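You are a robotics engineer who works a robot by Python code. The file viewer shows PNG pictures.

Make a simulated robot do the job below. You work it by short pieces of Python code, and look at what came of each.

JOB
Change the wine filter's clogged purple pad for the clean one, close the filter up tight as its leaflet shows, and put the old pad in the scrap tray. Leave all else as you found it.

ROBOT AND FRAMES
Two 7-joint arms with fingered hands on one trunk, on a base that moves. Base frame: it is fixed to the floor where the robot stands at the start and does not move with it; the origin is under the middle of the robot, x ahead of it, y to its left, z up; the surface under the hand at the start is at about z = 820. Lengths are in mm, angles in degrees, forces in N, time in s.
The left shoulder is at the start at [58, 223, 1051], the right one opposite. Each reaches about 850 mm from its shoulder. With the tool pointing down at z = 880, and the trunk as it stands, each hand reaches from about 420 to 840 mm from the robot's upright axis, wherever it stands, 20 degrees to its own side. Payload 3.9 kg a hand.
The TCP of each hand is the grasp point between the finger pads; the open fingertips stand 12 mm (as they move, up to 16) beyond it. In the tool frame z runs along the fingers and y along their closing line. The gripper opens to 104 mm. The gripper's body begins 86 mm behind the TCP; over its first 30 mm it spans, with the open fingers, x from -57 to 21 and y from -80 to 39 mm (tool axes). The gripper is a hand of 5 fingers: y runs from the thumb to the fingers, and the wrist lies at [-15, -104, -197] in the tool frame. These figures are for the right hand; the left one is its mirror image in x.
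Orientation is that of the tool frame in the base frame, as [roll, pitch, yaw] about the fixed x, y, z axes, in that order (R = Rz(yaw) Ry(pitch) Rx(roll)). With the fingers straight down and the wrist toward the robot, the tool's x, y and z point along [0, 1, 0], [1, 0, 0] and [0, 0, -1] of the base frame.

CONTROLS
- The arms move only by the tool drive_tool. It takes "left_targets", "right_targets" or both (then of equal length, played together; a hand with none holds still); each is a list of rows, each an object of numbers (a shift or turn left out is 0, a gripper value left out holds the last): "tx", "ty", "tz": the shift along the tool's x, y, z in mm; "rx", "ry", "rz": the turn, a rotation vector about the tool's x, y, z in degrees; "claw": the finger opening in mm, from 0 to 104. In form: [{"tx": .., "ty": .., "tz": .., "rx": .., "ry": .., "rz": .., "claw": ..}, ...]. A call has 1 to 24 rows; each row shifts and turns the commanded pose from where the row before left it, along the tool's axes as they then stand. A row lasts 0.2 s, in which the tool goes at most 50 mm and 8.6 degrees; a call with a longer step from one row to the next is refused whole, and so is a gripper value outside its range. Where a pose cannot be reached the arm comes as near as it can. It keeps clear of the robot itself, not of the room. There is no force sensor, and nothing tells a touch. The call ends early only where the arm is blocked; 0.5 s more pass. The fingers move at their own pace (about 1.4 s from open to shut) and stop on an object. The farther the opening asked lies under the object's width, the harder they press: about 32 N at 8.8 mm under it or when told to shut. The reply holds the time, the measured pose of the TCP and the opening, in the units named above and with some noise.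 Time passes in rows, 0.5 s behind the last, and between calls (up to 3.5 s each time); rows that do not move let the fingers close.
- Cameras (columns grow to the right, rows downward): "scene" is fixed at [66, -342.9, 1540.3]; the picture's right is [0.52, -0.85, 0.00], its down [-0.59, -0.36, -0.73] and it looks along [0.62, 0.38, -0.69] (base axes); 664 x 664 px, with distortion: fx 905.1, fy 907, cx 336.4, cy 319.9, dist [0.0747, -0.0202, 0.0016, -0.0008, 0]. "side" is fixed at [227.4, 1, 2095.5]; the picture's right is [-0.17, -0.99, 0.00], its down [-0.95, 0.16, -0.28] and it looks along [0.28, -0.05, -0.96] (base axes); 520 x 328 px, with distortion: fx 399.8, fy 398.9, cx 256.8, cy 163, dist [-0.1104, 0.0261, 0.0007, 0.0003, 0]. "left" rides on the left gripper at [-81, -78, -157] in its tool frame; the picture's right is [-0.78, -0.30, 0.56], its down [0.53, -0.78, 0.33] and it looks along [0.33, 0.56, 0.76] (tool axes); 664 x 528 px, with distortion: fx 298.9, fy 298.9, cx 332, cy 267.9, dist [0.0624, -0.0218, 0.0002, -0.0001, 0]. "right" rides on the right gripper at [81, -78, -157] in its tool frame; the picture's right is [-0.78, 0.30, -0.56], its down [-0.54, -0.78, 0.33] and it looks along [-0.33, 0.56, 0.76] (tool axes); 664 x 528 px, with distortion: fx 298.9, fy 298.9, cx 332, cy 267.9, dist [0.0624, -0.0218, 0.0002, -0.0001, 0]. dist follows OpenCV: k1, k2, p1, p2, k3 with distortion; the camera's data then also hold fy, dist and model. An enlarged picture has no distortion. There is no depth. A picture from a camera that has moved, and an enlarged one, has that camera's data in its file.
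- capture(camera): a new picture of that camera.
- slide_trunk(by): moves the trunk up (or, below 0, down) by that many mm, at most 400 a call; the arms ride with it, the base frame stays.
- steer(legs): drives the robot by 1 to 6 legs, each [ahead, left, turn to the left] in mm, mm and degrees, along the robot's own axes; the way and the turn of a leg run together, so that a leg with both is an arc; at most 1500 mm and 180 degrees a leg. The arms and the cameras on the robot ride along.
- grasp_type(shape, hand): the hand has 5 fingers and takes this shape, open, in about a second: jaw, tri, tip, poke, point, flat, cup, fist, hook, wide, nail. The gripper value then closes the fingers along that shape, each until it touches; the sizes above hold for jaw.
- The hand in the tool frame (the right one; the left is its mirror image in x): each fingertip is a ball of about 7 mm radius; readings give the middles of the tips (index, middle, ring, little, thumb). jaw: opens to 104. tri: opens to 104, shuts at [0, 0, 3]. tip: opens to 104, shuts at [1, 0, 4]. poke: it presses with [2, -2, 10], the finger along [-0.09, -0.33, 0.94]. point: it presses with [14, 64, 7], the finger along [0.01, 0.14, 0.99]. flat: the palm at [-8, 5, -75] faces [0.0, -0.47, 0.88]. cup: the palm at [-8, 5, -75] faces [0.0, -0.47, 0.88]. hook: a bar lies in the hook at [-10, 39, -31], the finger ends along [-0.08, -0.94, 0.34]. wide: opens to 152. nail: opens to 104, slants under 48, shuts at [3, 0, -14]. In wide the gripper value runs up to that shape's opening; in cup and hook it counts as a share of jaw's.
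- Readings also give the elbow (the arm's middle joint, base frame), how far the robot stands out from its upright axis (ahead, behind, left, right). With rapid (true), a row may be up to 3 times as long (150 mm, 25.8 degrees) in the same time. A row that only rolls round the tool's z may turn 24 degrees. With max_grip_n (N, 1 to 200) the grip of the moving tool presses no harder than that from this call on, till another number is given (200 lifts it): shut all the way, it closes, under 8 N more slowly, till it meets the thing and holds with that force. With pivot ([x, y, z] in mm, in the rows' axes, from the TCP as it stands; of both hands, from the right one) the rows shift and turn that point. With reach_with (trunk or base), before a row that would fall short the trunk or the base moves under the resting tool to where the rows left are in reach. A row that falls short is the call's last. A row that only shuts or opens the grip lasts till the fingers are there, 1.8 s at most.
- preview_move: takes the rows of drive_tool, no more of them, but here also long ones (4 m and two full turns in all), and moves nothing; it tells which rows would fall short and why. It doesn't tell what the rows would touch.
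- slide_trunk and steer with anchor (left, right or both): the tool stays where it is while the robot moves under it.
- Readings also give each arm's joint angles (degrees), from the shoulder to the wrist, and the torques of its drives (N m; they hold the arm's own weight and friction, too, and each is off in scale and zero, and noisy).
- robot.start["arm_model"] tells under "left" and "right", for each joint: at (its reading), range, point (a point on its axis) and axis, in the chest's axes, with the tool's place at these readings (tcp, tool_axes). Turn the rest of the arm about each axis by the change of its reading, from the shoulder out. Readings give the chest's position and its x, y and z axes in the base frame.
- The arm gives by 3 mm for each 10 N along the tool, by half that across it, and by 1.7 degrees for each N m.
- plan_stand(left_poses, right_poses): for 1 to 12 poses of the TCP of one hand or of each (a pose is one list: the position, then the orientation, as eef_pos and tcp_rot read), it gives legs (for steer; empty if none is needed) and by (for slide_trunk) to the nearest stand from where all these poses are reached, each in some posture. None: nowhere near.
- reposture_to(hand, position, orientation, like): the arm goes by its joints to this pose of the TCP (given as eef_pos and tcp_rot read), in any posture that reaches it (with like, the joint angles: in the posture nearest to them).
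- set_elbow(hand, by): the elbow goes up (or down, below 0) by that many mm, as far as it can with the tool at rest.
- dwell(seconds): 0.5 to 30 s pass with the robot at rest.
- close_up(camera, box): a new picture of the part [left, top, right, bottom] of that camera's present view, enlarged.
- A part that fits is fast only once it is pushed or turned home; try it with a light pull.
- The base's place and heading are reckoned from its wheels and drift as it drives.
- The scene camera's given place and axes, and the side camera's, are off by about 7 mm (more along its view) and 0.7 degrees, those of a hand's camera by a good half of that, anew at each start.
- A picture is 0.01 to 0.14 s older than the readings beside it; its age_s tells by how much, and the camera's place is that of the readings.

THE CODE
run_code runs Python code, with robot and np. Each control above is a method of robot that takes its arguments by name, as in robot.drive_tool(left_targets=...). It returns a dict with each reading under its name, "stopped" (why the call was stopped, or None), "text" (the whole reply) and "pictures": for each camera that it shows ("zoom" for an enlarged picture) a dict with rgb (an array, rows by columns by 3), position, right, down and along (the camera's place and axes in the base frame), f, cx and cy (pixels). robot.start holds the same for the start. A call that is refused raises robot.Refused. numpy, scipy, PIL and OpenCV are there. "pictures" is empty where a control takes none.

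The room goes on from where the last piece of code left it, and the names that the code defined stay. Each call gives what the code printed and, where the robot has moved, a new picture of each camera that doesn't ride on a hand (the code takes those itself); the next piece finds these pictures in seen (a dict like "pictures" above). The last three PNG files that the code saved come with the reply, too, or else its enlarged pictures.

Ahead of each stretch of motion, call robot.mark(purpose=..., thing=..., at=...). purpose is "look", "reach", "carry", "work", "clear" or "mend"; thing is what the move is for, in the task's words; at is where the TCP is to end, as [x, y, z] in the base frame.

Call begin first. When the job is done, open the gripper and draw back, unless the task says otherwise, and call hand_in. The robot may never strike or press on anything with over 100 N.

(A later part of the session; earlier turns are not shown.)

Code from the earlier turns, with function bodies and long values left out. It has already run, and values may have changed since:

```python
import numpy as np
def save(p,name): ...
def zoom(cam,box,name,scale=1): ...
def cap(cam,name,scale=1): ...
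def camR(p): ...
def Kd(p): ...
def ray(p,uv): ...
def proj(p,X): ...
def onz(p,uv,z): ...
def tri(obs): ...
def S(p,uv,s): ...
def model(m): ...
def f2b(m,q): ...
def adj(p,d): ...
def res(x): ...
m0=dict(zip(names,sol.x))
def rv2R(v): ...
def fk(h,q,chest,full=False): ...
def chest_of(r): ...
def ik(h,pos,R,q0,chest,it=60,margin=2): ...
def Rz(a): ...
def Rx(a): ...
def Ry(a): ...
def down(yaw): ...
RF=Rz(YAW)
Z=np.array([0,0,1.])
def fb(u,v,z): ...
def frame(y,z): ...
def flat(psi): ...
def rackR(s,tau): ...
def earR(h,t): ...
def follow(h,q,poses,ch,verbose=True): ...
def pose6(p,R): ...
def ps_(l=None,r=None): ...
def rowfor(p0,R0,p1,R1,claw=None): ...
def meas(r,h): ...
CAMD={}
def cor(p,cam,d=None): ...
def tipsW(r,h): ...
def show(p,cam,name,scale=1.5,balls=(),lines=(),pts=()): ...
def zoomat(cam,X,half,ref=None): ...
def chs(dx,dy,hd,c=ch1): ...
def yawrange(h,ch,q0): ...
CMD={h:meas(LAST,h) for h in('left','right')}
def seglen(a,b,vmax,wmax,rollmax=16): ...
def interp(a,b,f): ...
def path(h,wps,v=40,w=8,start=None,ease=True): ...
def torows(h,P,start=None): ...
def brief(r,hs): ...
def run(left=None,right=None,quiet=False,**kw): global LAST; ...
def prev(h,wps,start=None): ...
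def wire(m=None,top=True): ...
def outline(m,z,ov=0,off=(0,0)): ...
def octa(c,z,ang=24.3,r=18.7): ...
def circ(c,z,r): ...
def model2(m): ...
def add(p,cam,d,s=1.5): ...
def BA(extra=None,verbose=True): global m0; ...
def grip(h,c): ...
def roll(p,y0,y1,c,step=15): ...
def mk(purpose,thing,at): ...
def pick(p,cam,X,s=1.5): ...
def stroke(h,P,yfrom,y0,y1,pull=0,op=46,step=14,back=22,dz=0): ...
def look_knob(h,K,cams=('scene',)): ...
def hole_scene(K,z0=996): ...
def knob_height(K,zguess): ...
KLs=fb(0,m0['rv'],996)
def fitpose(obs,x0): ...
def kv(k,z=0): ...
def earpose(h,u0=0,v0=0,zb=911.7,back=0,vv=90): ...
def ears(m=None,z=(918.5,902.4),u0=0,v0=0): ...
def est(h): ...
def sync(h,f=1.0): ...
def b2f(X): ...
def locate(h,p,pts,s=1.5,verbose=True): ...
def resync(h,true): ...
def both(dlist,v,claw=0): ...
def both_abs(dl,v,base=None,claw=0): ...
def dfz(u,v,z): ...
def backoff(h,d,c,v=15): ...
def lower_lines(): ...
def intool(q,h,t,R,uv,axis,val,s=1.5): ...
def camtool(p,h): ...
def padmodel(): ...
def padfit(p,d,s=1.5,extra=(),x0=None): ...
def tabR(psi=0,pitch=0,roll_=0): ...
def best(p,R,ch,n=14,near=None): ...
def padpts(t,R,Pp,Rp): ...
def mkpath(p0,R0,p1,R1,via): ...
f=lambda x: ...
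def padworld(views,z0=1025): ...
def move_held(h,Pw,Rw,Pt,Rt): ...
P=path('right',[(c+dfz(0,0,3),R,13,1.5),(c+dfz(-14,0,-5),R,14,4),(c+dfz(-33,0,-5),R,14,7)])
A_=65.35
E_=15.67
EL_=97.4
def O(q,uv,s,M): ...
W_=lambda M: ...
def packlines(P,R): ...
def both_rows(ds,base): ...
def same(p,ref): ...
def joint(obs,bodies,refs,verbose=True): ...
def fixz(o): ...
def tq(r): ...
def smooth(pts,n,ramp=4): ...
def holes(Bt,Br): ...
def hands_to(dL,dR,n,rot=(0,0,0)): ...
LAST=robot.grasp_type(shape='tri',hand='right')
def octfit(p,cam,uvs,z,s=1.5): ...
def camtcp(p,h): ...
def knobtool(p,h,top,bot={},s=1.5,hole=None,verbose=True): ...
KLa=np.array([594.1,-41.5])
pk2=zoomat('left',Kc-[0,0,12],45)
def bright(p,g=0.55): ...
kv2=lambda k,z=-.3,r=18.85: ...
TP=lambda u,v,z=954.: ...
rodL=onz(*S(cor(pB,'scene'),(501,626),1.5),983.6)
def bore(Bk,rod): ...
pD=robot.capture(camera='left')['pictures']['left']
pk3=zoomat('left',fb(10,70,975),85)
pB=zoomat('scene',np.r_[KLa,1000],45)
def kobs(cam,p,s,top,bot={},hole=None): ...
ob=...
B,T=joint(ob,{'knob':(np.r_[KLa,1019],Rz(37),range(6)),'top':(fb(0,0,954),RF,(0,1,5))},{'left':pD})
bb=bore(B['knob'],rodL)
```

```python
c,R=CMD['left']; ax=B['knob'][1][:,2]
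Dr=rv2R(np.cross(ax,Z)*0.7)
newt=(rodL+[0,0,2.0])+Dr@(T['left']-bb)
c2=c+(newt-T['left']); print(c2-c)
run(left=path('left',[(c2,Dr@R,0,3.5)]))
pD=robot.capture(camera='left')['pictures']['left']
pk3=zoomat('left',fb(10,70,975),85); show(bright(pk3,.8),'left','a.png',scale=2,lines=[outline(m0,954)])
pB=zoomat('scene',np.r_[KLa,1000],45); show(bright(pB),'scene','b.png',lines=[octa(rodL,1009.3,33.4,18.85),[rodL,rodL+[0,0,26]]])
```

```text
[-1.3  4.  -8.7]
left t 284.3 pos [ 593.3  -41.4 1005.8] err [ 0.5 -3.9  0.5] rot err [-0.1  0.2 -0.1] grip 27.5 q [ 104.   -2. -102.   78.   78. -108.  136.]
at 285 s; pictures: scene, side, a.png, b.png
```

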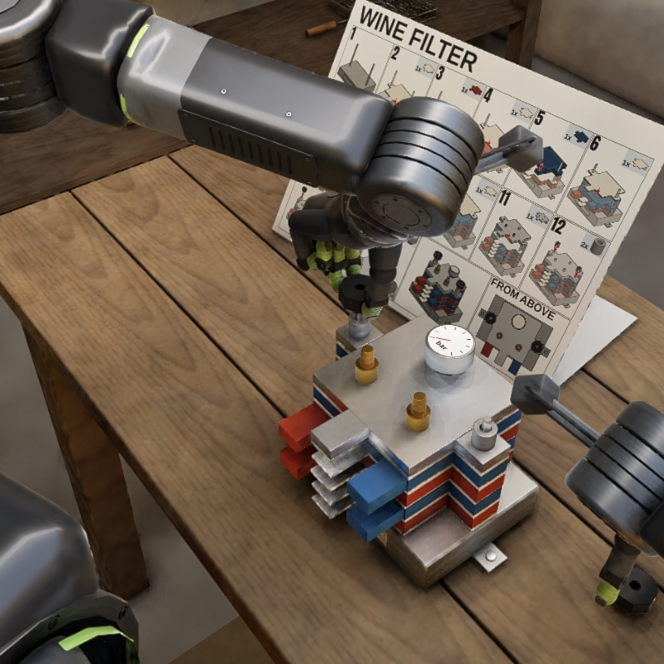

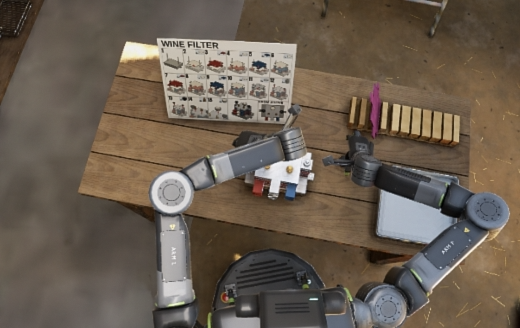

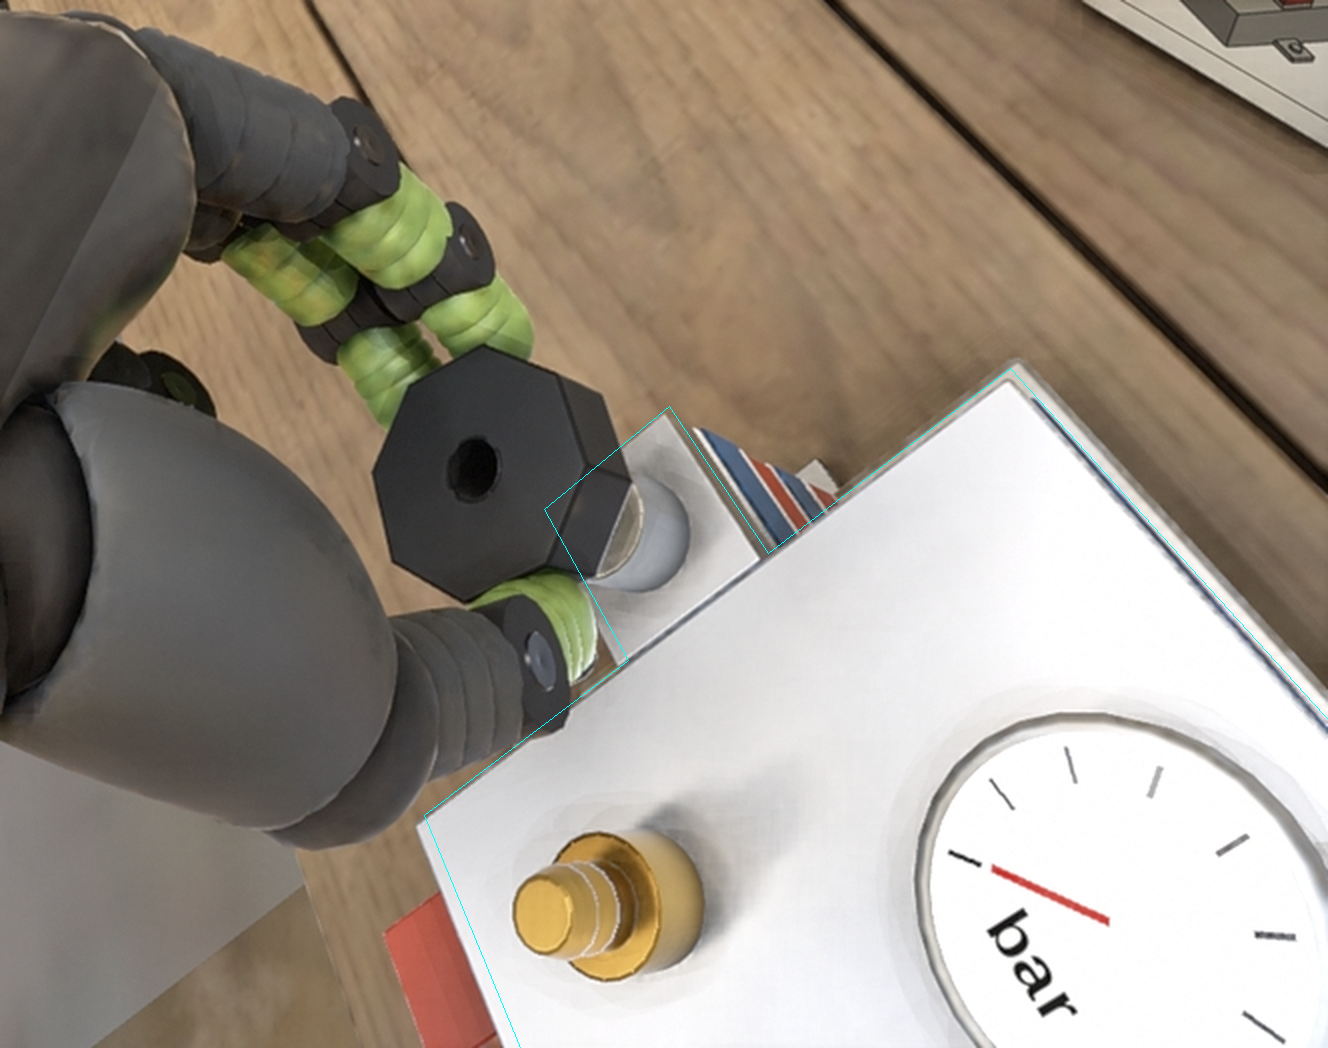

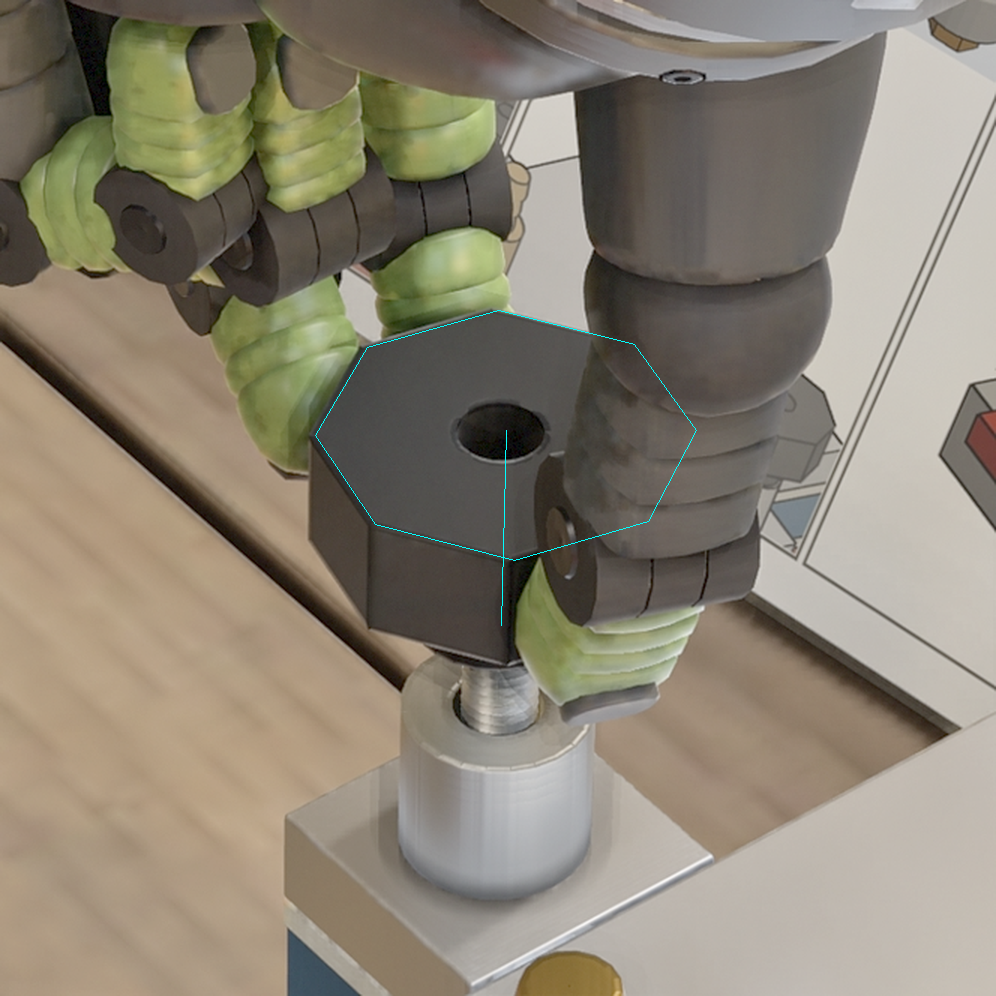

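```python
ob=kobs('left',pk3,2,dict(enumerate([(483,343),(560,372),(588,467),(547,567),(465,602),(390,561),(372,472),(410,383)])),{1:(602,393),2:(632,482),3:(595,579)},(473,468))
ob+=kobs('scene',pB,1.5,{0:(494,312),7:(361,347),6:(310,434),5:(369,523),4:(509,560)},{6:(308,539),5:(368,628),4:(506,664)},(501,432))
ob+=[('left',pk3,uv,2,'top',M) for uv,M in[((665,411),(E_,EL_,0)),((762,558),(E_,A_,0)),((619,665),(-E_,A_,0)),((1009,378),(A_,A_,0)),((416,826),(-A_,A_,0))]]
ob+=[('scene',pB,(285,817),1.5,'top',(-E_,EL_,0)),('scene',pB,(714,857),1.5,'top',(E_,A_,0)),('scene',pB,(470,991),1.5,'top',(-E_,A_,0))]
B,T=joint(ob,{'knob':(np.r_[KLa,1009],Rz(33),range(6)),'top':(fb(0,0,954),RF,(0,1,5))},{'left':pD})
bb=bore(B['knob'],rodL); print(T['left'],B['knob'][0]-T['left'])
```

```text
res [0.7, 1.0, 0.6, 1.1, 1.6, 0.8, 0.7, 0.7, 1.1, 0.6, 1.4, 0.2, 0.6, 0.3, 0.6, 0.6, 0.4, 0.7, 0.6, 0.6, 0.2, 0.7, 1.9, 2.4, 2.2, 2.3, 0.6, 1.2, 1.1]
knob [0.59, 83.31, 1007.98] rot [0.26, -0.21, 53.91]
top [-0.33, -0.03, 954.0] rot [0.0, 0.0, -0.25]
left tcp [  -1.2   84.  1002.5] cmd [  -2.6   85.2 1005.3]
bore bottom - rod tip [1.31, 1.53, 0.38] top [1.23, 1.41, 24.38] axis [-0.003, -0.0048, 1.0] vertex0 33.5
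[ 593.7  -39.1 1002.5] [ 1.5 -1.3  5.5]
at 285 s; pictures: none, as the robot has not moved
```

```python
c,R=CMD['left']
c1_=c+[-1.2,-1.35,0]
run(left=[(c1_,R,0),(c1_-[0,0,.8],R,0),(c1_-[0,0,2.3],R,0),(c1_-[0,0,4.2],R,0),(c1_-[0,0,6.0],R,0),(c1_-[0,0,6.8],R,0)])
pB=zoomat('scene',np.r_[KLa,1000],45); show(bright(pB),'scene','b.png',lines=[octa(rodL,1001.5,33.4,18.85),[rodL,rodL+[0,0,18]]])
pk3=zoomat('left',fb(10,70,975),85); show(bright(pk3,.8),'left','a.png',scale=2,lines=[outline(m0,954)])
print(LAST['left_fingertips'])
```

```text
left t 288.6 pos [592.  -40.8 999. ] err [ 0.4 -1.9  0.5] rot err [-0.2  0.2 -0.1] grip 27.6 q [ 100.   -2.  -98.   78.   74. -111.  136.]
[[-9.5, 21.6, 4.5], [8.1, 19.9, 4.1], [25.1, -3.7, -64.4], [37.0, -6.3, -70.2], [-1.2, -23.1, 3.7]]
at 290 s; pictures: scene, side, b.png, a.png
```

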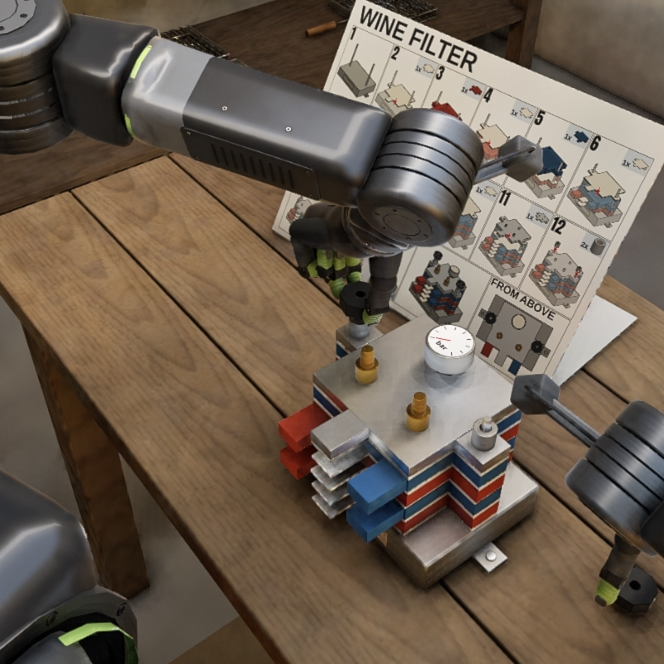

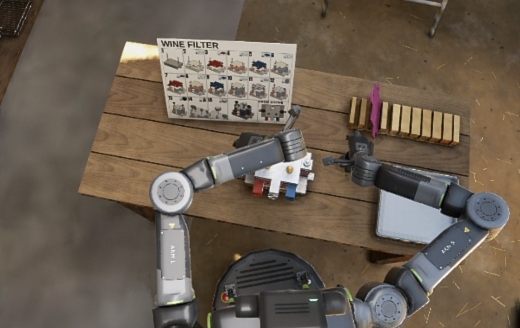

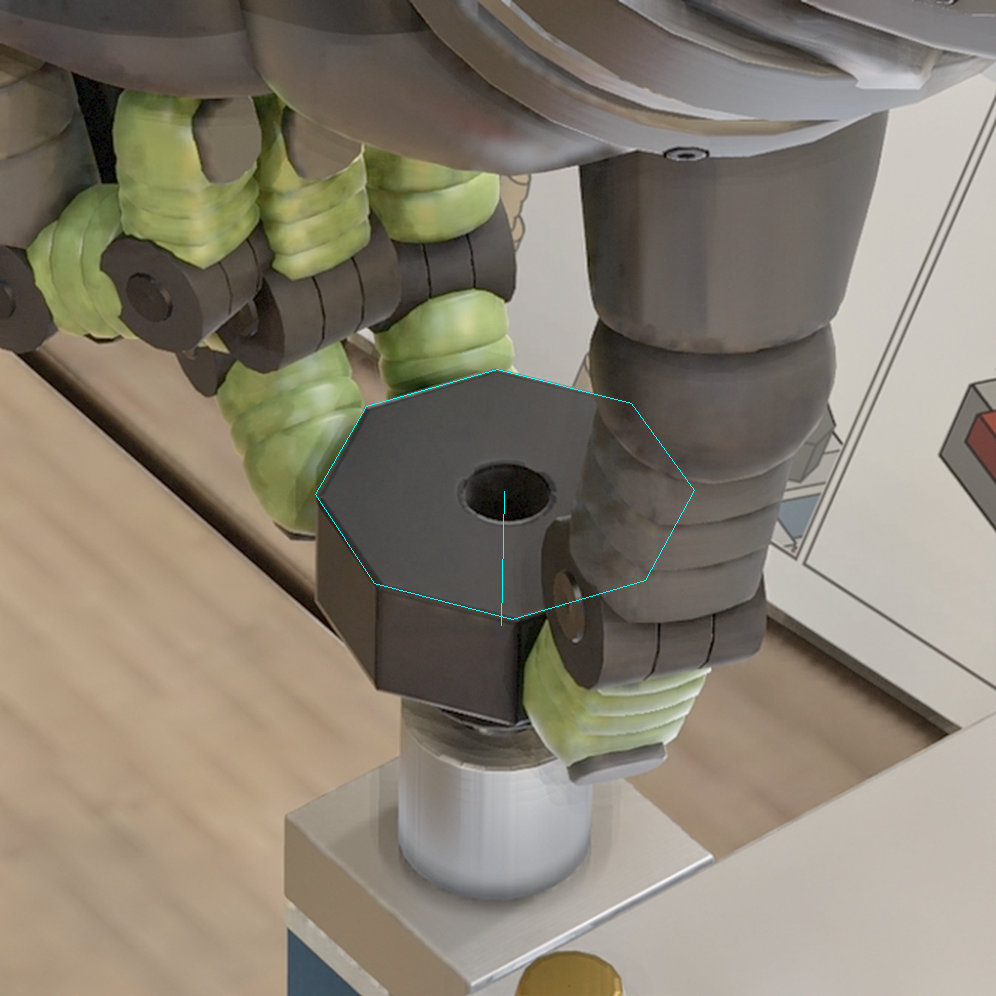

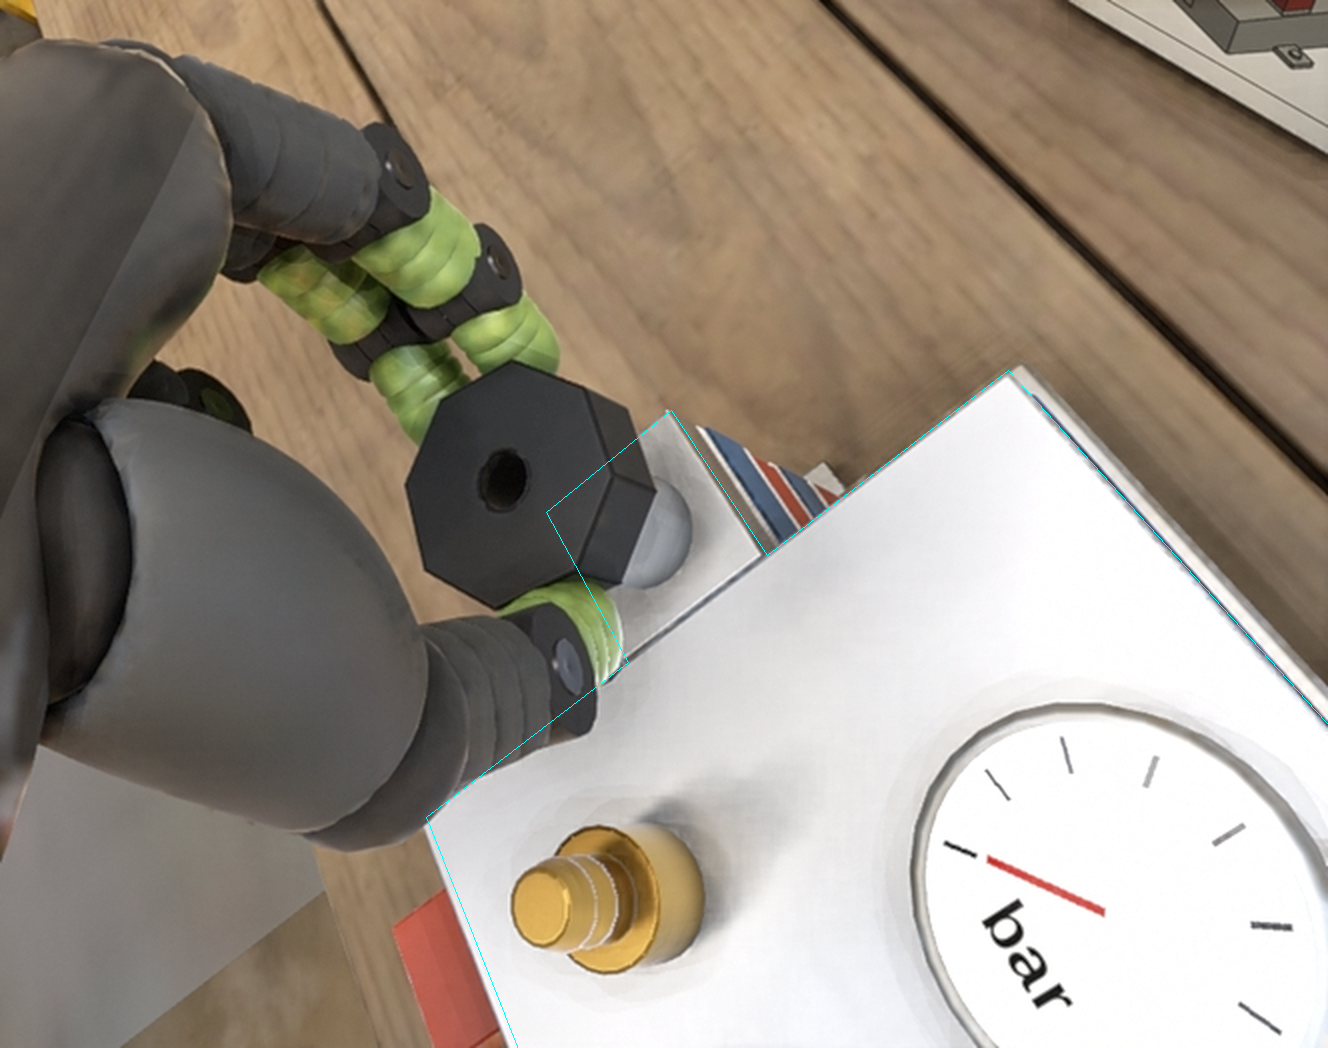

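```python
c,R=CMD['left']; off=np.array([1.5,-1.3,0]); axc=c+off
def turn_rows(axc,off,R,dtot,dz,step=12,c_=0):
    n=int(np.ceil(abs(dtot)/step)); w=np.ones(n+1); w[0]=w[-1]=.5; f=np.cumsum(w)/w.sum()
    return [(axc-Rz(dtot*x)@off+[0,0,dz*min(1,.5+.5*x)],Rz(dtot*x)@R,c_) for x in f]
mk('work','left knob',c-[0,0,1.6])
run(left=turn_rows(axc,off,R,-112.5,-1.4,step=11))
pB=zoomat('scene',np.r_[KLa,1000],45); show(bright(pB),'scene','b.png',lines=[octa(rodL,1001.0,33.4-112.5,18.85),[rodL,rodL+[0,0,18]]])
pk3=zoomat('left',np.r_[KLa,995],50); show(bright(pk3,.6),'left','a.png',lines=[outline(m0,954)])
print(LAST['left_fingertips'],tq(LAST)['left'])
```

```text
left t 292.5 pos [594.4 -41.2 998. ] err [-0.5 -1.9  0.9] rot err [-0.4 -0.   0.1] grip 27.1 q [ 100.   27. -100.   98.   82.  -47.   24.]
[[-8.7, 22.4, 4.0], [8.8, 19.7, 3.2], [25.1, -3.7, -64.4], [37.0, -6.3, -70.2], [0.3, -22.2, 2.6]] [16.2, -1.2, 10.4, 0.2, -0.1, 1.7, 0.1]
at 293 s; pictures: scene, side, b.png, a.png
```

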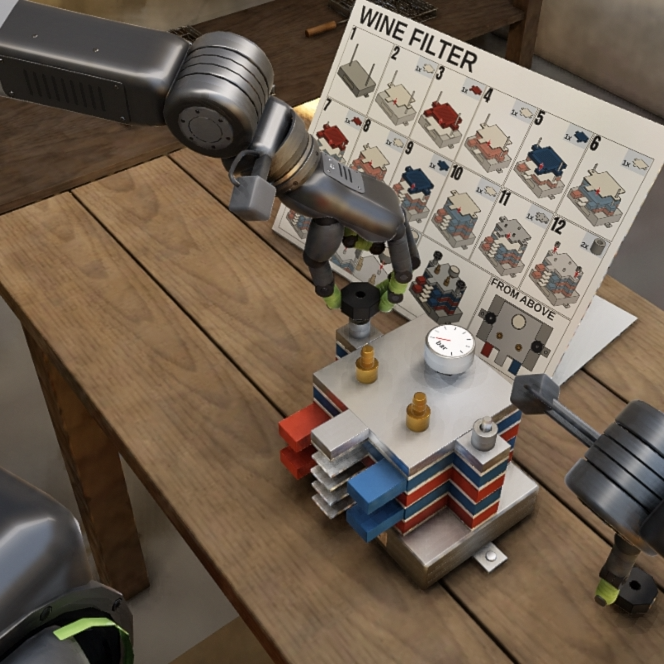

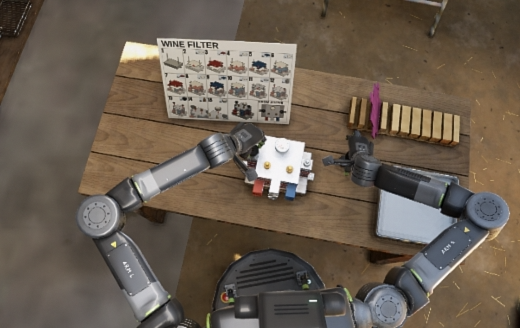

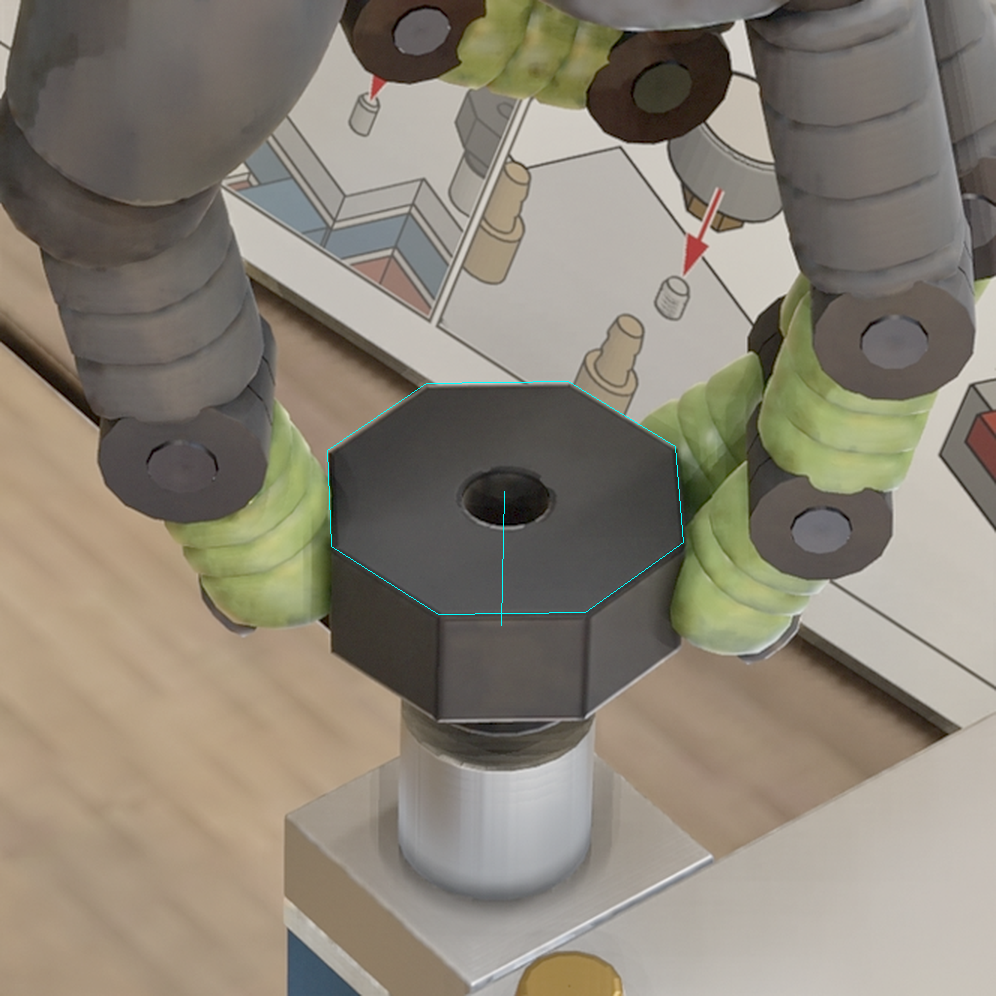

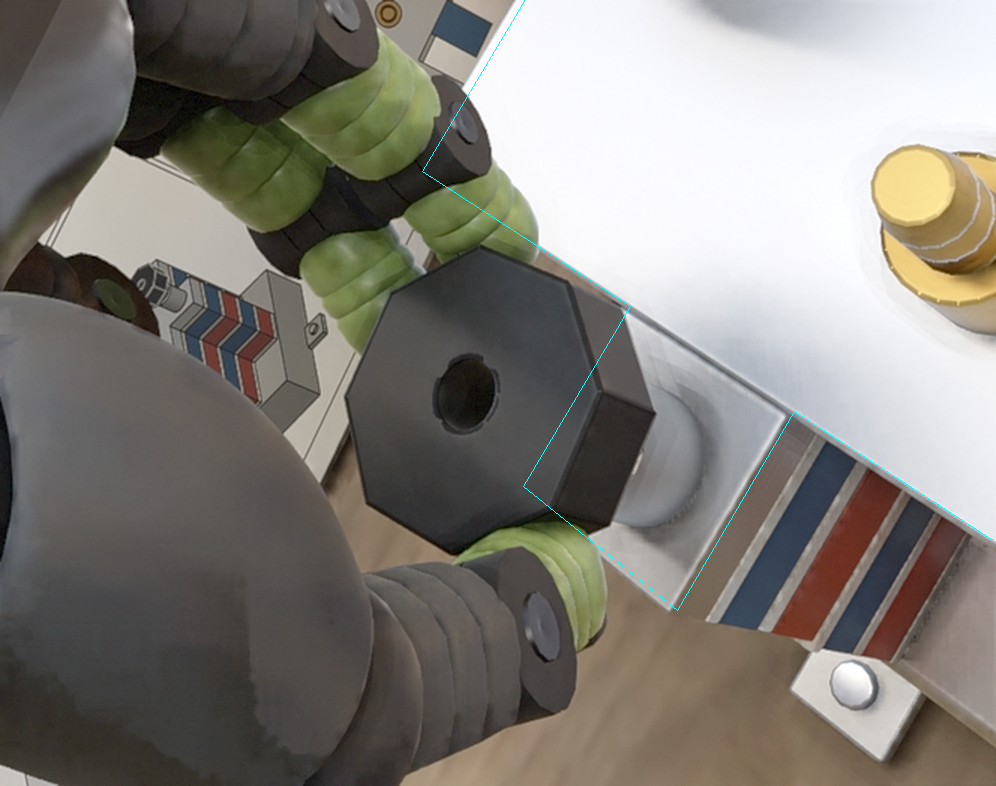

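```python
c,R=CMD['left']; off2=axc-c; off2[2]=0; ax2=c+off2
run(left=turn_rows(ax2,off2,R,-112.5,-0.4,step=14))
print(knob_height(KLs,999)[0], KLs)
def screw(h,Pxy,zc,yfrom,y0,y1,dz=-0.8,op=46,step=15,back=22,wait=3,**kw):
    P=np.r_[Pxy,zc]
    rows=grip(h,op)+roll(P,yfrom,y0,op,step=back)+[(P,down(y0),0)]*(1+wait)
    run(**{h:rows},quiet=True,**kw)
    rr=roll(P,y0,y1,0,step=step); n=len(rr)
    run(**{h:[(p_+[0,0,dz*(i+1)/n],R_,c_) for i,(p_,R_,c_) in enumerate(rr)]})
PL=np.array([593.1,-40.2])
screw('left',PL,996.4,-165,60,-165)
kh,pB=knob_height(KLs,998); print(kh); show(bright(pB),'scene','b.png',lines=[octa(rodL,kh[1],33.4,18.85)])
pk3=zoomat('left',np.r_[KLa,995],50); show(bright(pk3,.6),'left','a.png')
print(LAST['left_fingertips'],tq(LAST)['left'])
```

```text
left t 297.7 pos [593.2 -44.9 996.4] err [-0.1 -2.7 -0.3] rot err [-0.8  0.4  0.2] grip 27.3 q [  90.   -9.  -83.   26.  115. -115. -123.]
[ -18.4 1006.2   -0.5] [594.  -41.2 996. ]
left t 308.3 pos [594.1 -45.6 994.5] err [ 1.  -5.4 -1.1] rot err [-0.9  0.4  0.2] grip 28.1 q [  91.   -6.  -85.   31.  118. -113. -121.]
[-18.8 995.5  -0.5]
[[-7.2, 21.3, 4.1], [8.6, 20.1, 4.2], [24.4, -4.0, -64.9], [36.8, -5.2, -69.8], [-1.1, -23.4, 3.5]] [20.0, -0.5, 4.2, 0.8, 0.6, -1.4, 0.2]
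at 310 s; pictures: scene, side, b.png, a.png
```

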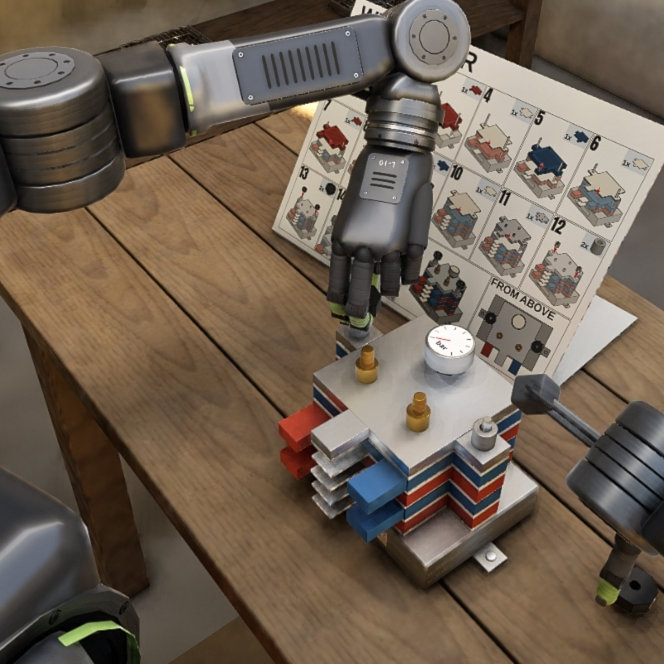

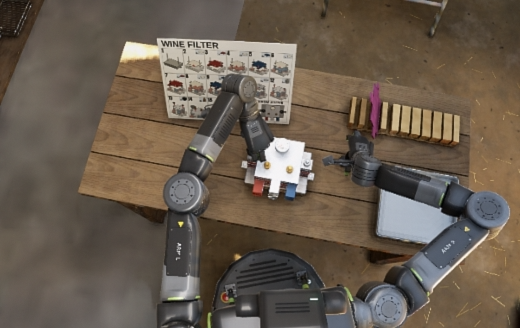

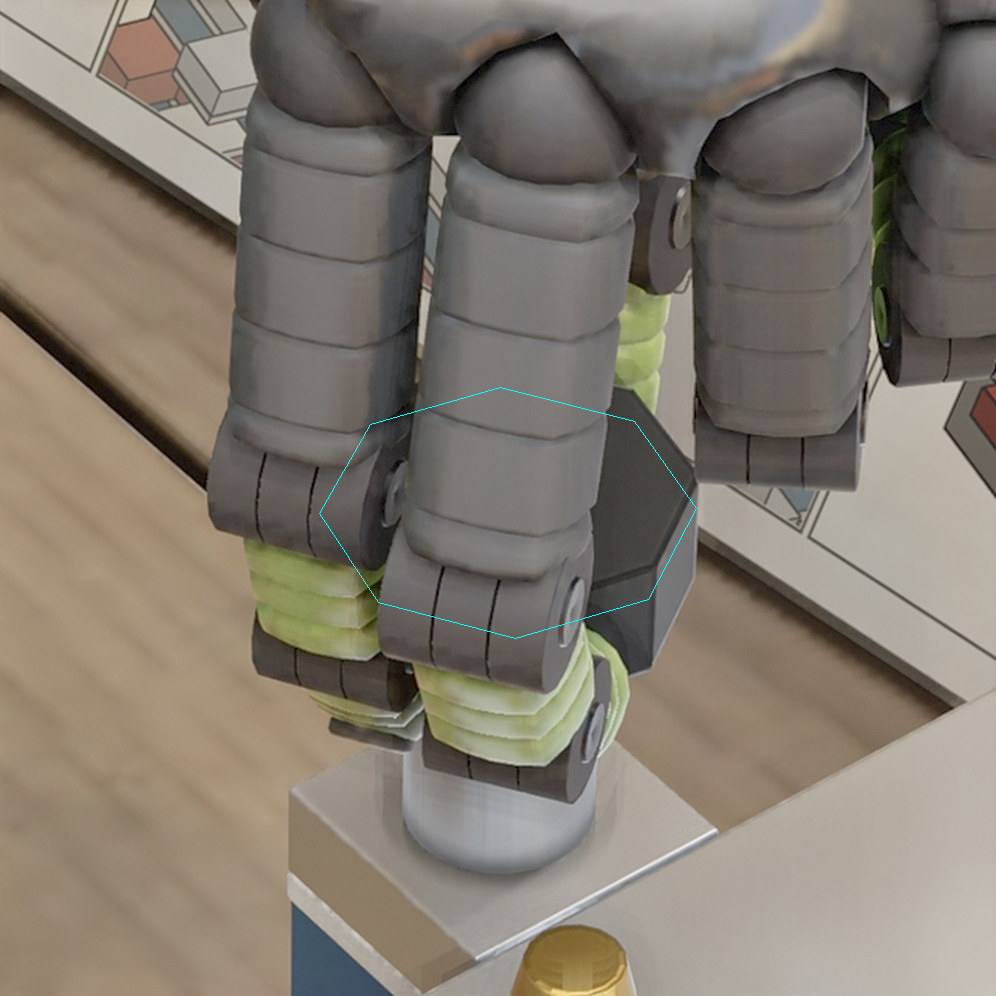

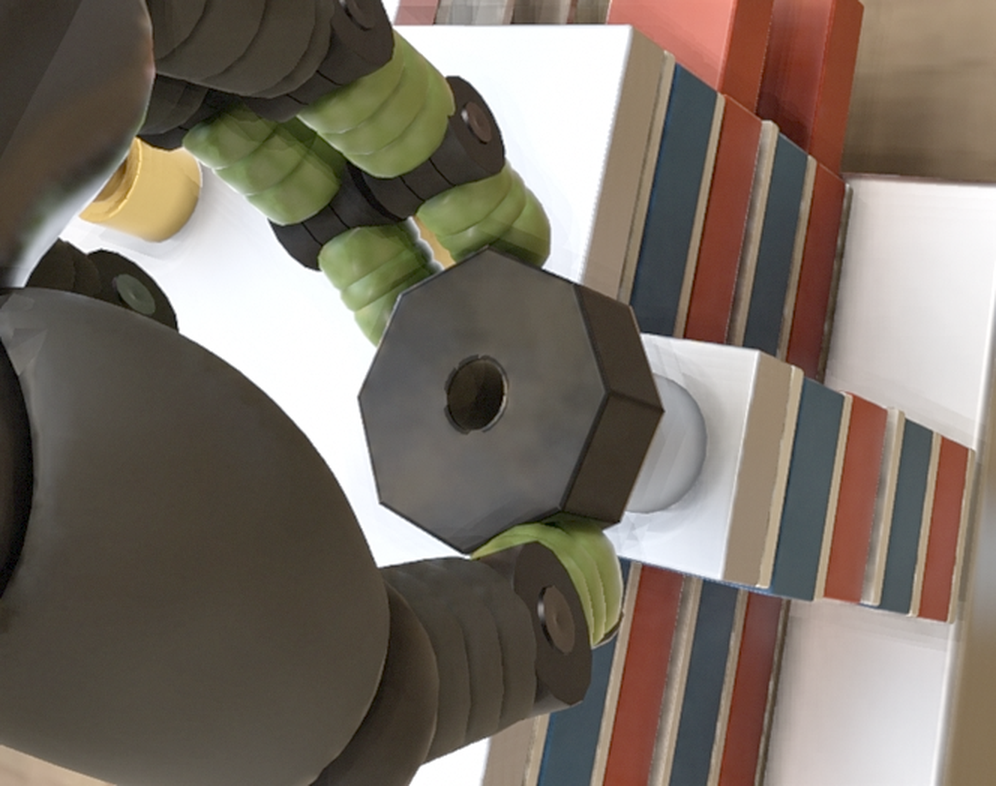

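```python
CORR={'left':lambda y:np.array([-0.5,3.0,0.8])*np.clip((-55-y)/110.,0,1),'right':lambda y:np.zeros(3)}
def rollc(h,P,y0,y1,c,step,dz=0):
    n=int(np.ceil(abs(y1-y0)/step)); w=np.ones(n+1); w[0]=w[-1]=.5; f=np.cumsum(w)/w.sum()
    return [(P+CORR[h](y0+(y1-y0)*x)+[0,0,dz*x],down(y0+(y1-y0)*x),c) for x in f]
def rewind(h,P,yfrom,y0,op=46,back=22): run(**{h:grip(h,op)+rollc(h,P,yfrom,y0,op,back)},quiet=True)
def turn(h,P,y0,y1,dz,step=15,shut=4,**kw):
    run(**{h:[(CMD[h][0],CMD[h][1],0)]*shut+rollc(h,P,y0,y1,0,step,dz)},**kw)
def kmeas(K,zg,name):
    kh,p=knob_height(K,zg); print('knob top',kh); show(bright(p),'scene',name,lines=[octa(K,kh[1],24.3,18.85)]); return kh[1],p
zc=995.6
for nm in('a.png','b.png'):
    P=np.r_[PL,zc]
    rewind('left',P,-165,60); z_,p=kmeas(KLs,998,nm)
    turn('left',P,60,-165,-0.8); zc-=0.8
P=np.r_[PL,zc]; rewind('left',P,-165,60); z_,pB=kmeas(KLs,997,'c.png')
```

```text
Traceback (most recent call last):
  File "code135", line 13, in <module>
    rewind('left',P,-165,60); z_,p=kmeas(KLs,998,nm)
    ~~~~~~^^^^^^^^^^^^^^^^^^
  File "code135", line 5, in rewind
    def rewind(h,P,yfrom,y0,op=46,back=22): run(**{h:grip(h,op)+rollc(h,P,yfrom,y0,op,back)},quiet=True)
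                                            ~~~^^^^^^^^^^^^^^^^^^^^^^^^^^^^^^^^^^^^^^^^^^^^^^^^^^^^^^^^^
  File "code16", line 34, in run
    r=robot.drive_tool(**{h+'_targets':torows(h,P[i:i+sz]) for h,P in PP.items()},**kw); LAST=r
Refused: row 2 steps farther than a row can; nothing moved
at 312 s; pictures: scene, side
```

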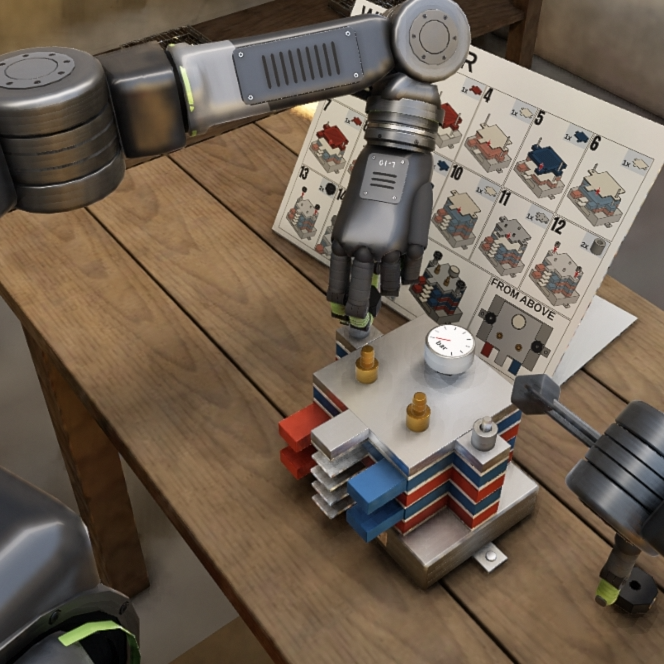

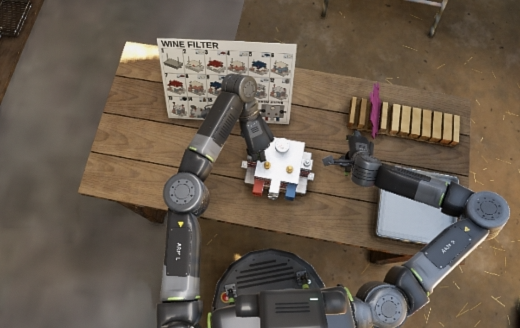

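```python
def rewind(h,P,yfrom,y0,op=46,back=22):
    c=CMD[h][0]; rr=roll(c,yfrom,y0,op,step=back); n=len(rr); d=P+CORR[h](y0)-c
    k=np.linalg.norm(d); first=max(0,k-0.4*n)/max(k,1e-9)
    rows=grip(h,op)+([(c+d*first,CMD[h][1],op)] if first>0 else [])+[(c+d*(first+(1-first)*(i+1)/n),R_,op) for i,(_,R_,_c) in enumerate(rr)]
    run(**{h:rows},quiet=True)
CORR['left']=lambda y:np.array([-0.4,2.6,0.6])*np.clip((-55-y)/110.,0,1)
zc=995.6
for nm in('a.png','b.png'):
    P=np.r_[PL,zc]
    rewind('left',P,-165,60); z_,p=kmeas(KLs,998,nm)
    turn('left',P,60,-165,-0.8); zc-=0.8
P=np.r_[PL,zc]; rewind('left',P,-165,60); z_,pB=kmeas(KLs,997,'c.png')
```

```text
knob top [ 29.2 999.4   1. ]
left t 325.1 pos [594.4 -43.5 994.9] err [ 1.7 -5.9 -0.5] rot err [-1.2  0.5 -0.1] grip 29.7 q [  90.   -6.  -83.   31.  116. -113. -121.]
knob top [ 29.2 998.7   1. ]
left t 336.0 pos [592.5 -42.6 994.6] err [-0.2 -5.  -0. ] rot err [-1.3  0.1 -0. ] grip 28.7 q [  92.   -5.  -86.   34.  119. -112. -120.]
knob top [ 30.  997.9   1. ]
at 340 s; pictures: scene, side, a.png, b.png, c.png
```

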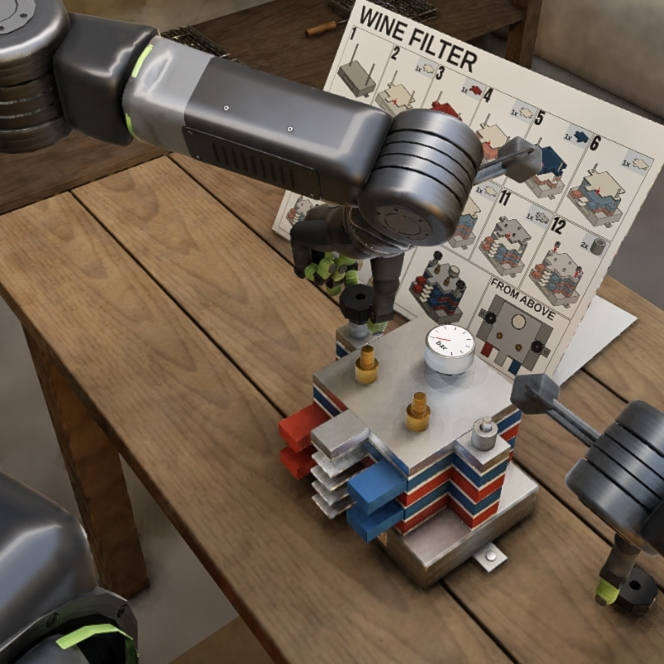

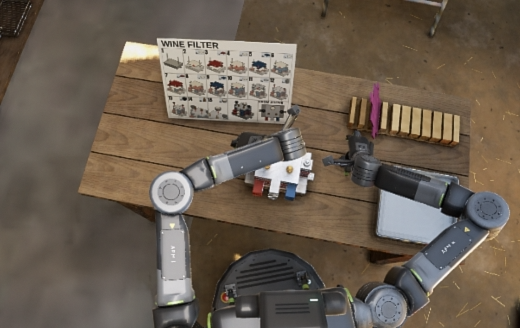

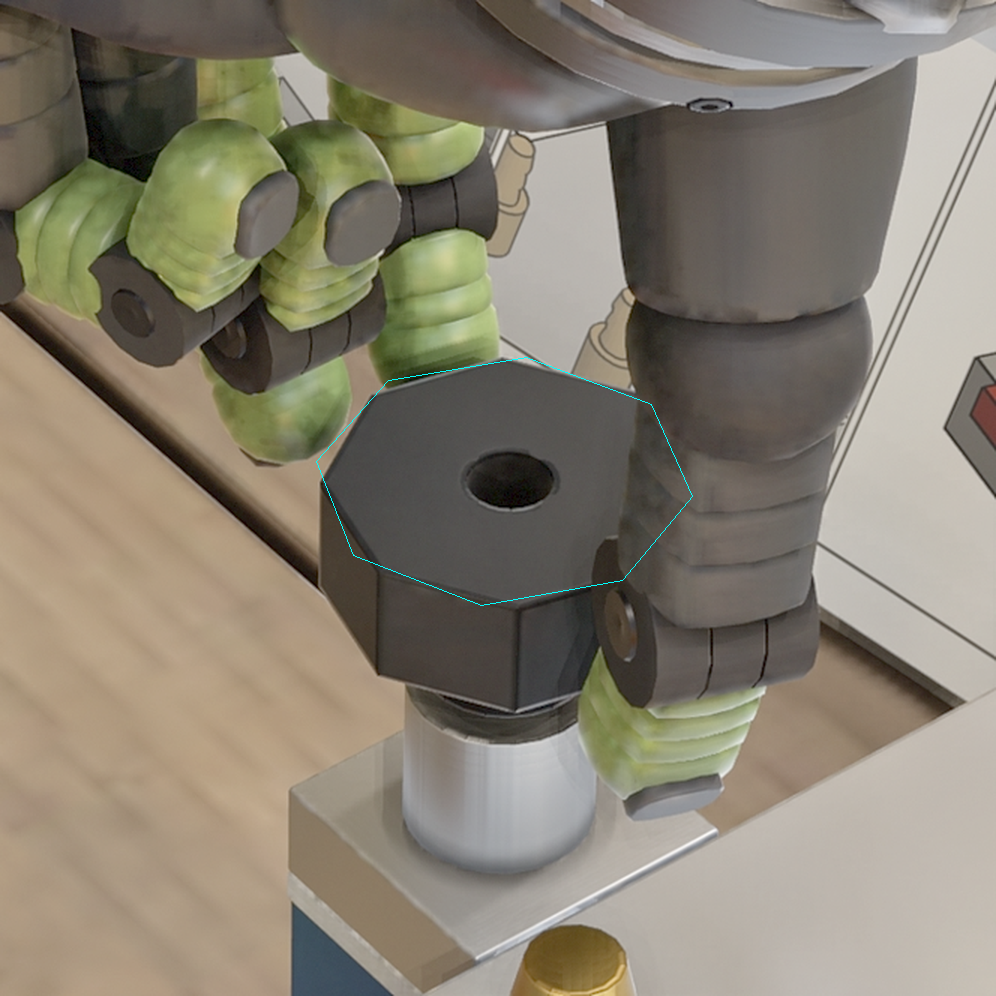

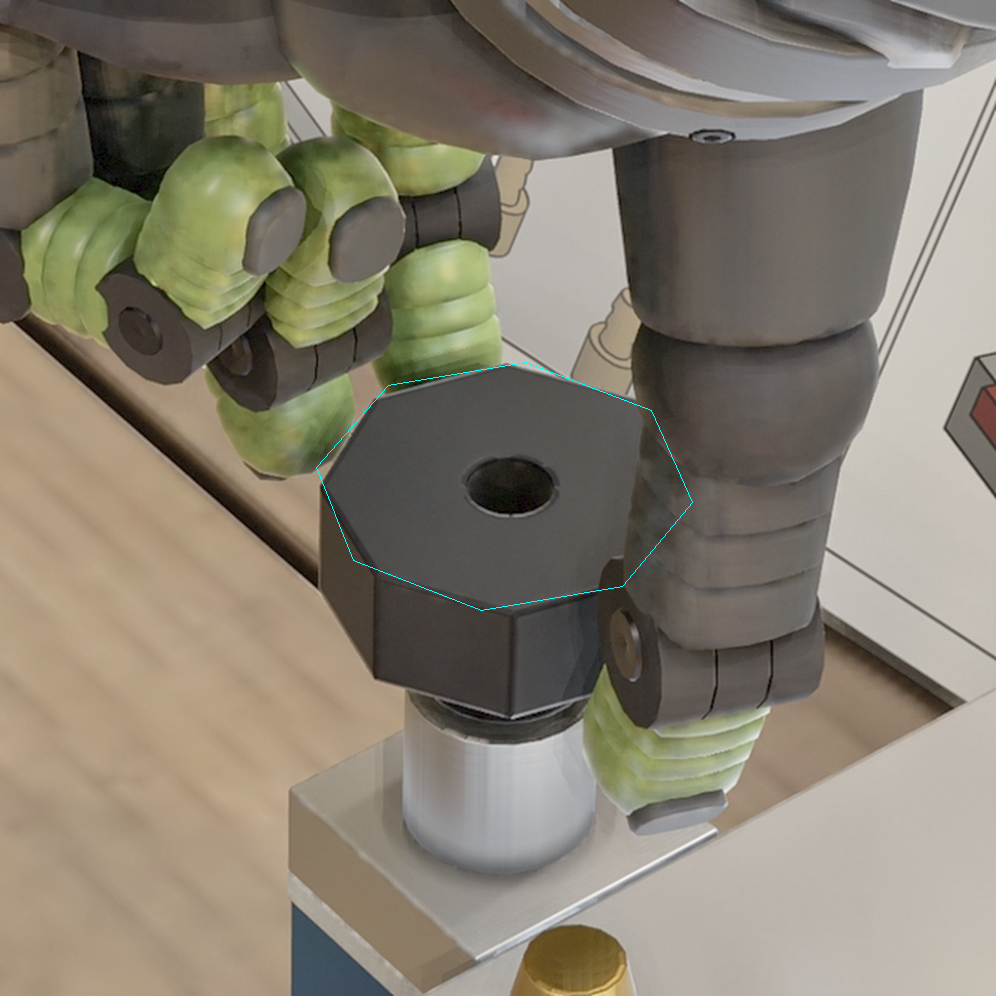

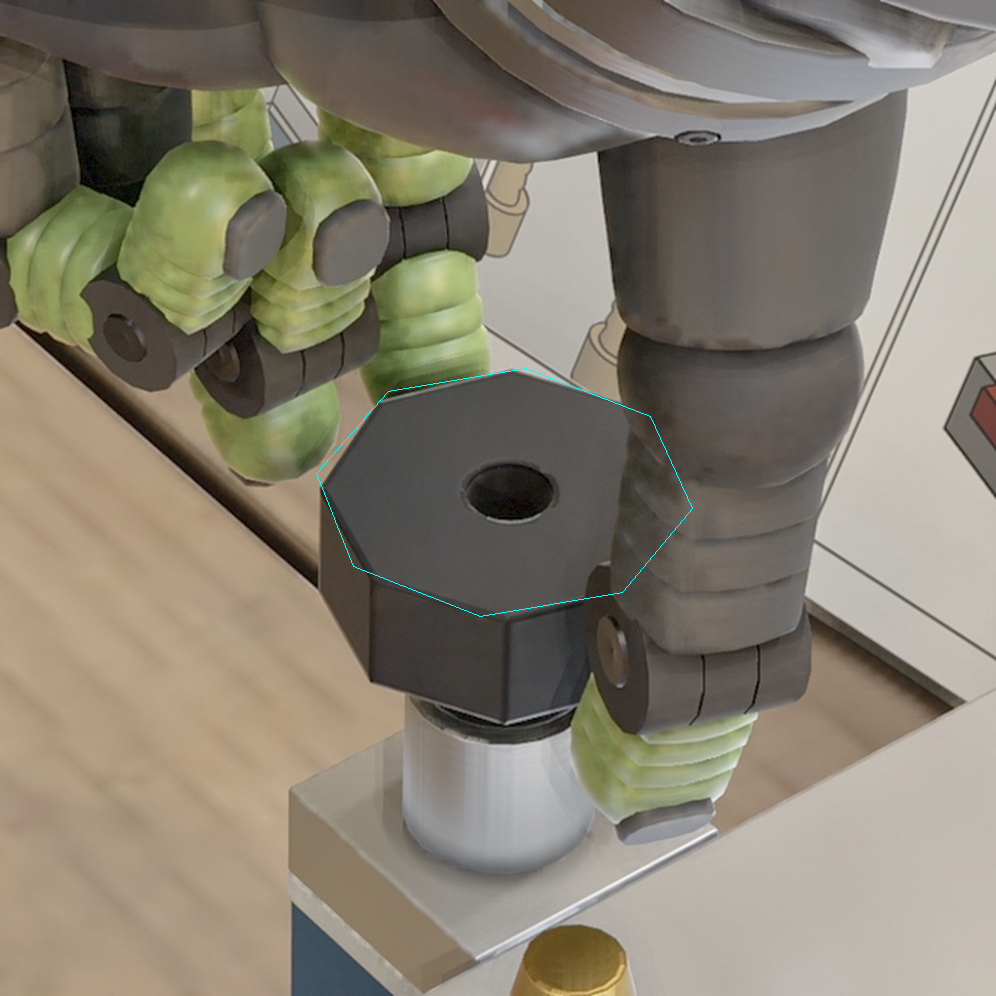

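```python
P=np.r_[PL,994.0]
turn('left',P,60,-165,-0.3)
P=np.r_[PL,994.2]; rewind('left',P,-165,60); z_,pB=kmeas(KLs,997,'a.png')
pn0=zoomat('left',np.r_[KLa,996],30)
turn('left',P,60,-165,-0.5,max_grip_n=32)
pn1=zoomat('left',np.r_[KLa,996],30); show(bright(pn1),'left','b.png')
print(LAST['left_fingertips'],tq(LAST)['left'])
P=np.r_[PL,994.0]; rewind('left',P,-165,60); z_,pB=kmeas(KLs,996,'c.png')
```

```text
left t 347.5 pos [593.9 -44.4 994.2] err [ 1.2 -6.8 -0.1] rot err [-0.8  0.1 -0.1] grip 27.8 q [  91.   -6.  -86.   32.  118. -112. -121.]
knob top [ 30.  997.1   1. ]
left t 359.2 pos [593.  -43.6 994.1] err [ 0.3 -6.  -0.2] rot err [-0.9  0.1  0.2] grip 22.8 q [  91.   -6.  -84.   32.  117. -113. -120.]
[[-7.5, 20.1, 3.4], [10.3, 19.5, 4.3], [24.7, -3.9, -66.7], [37.2, -4.7, -70.4], [1.6, -22.7, 3.1]] [18.6, -1.2, 4.2, 1.8, 0.8, -1.4, 0.2]
knob top [ 30.3 996.4   1. ]
at 364 s; pictures: scene, side, a.png, b.png, c.png
```

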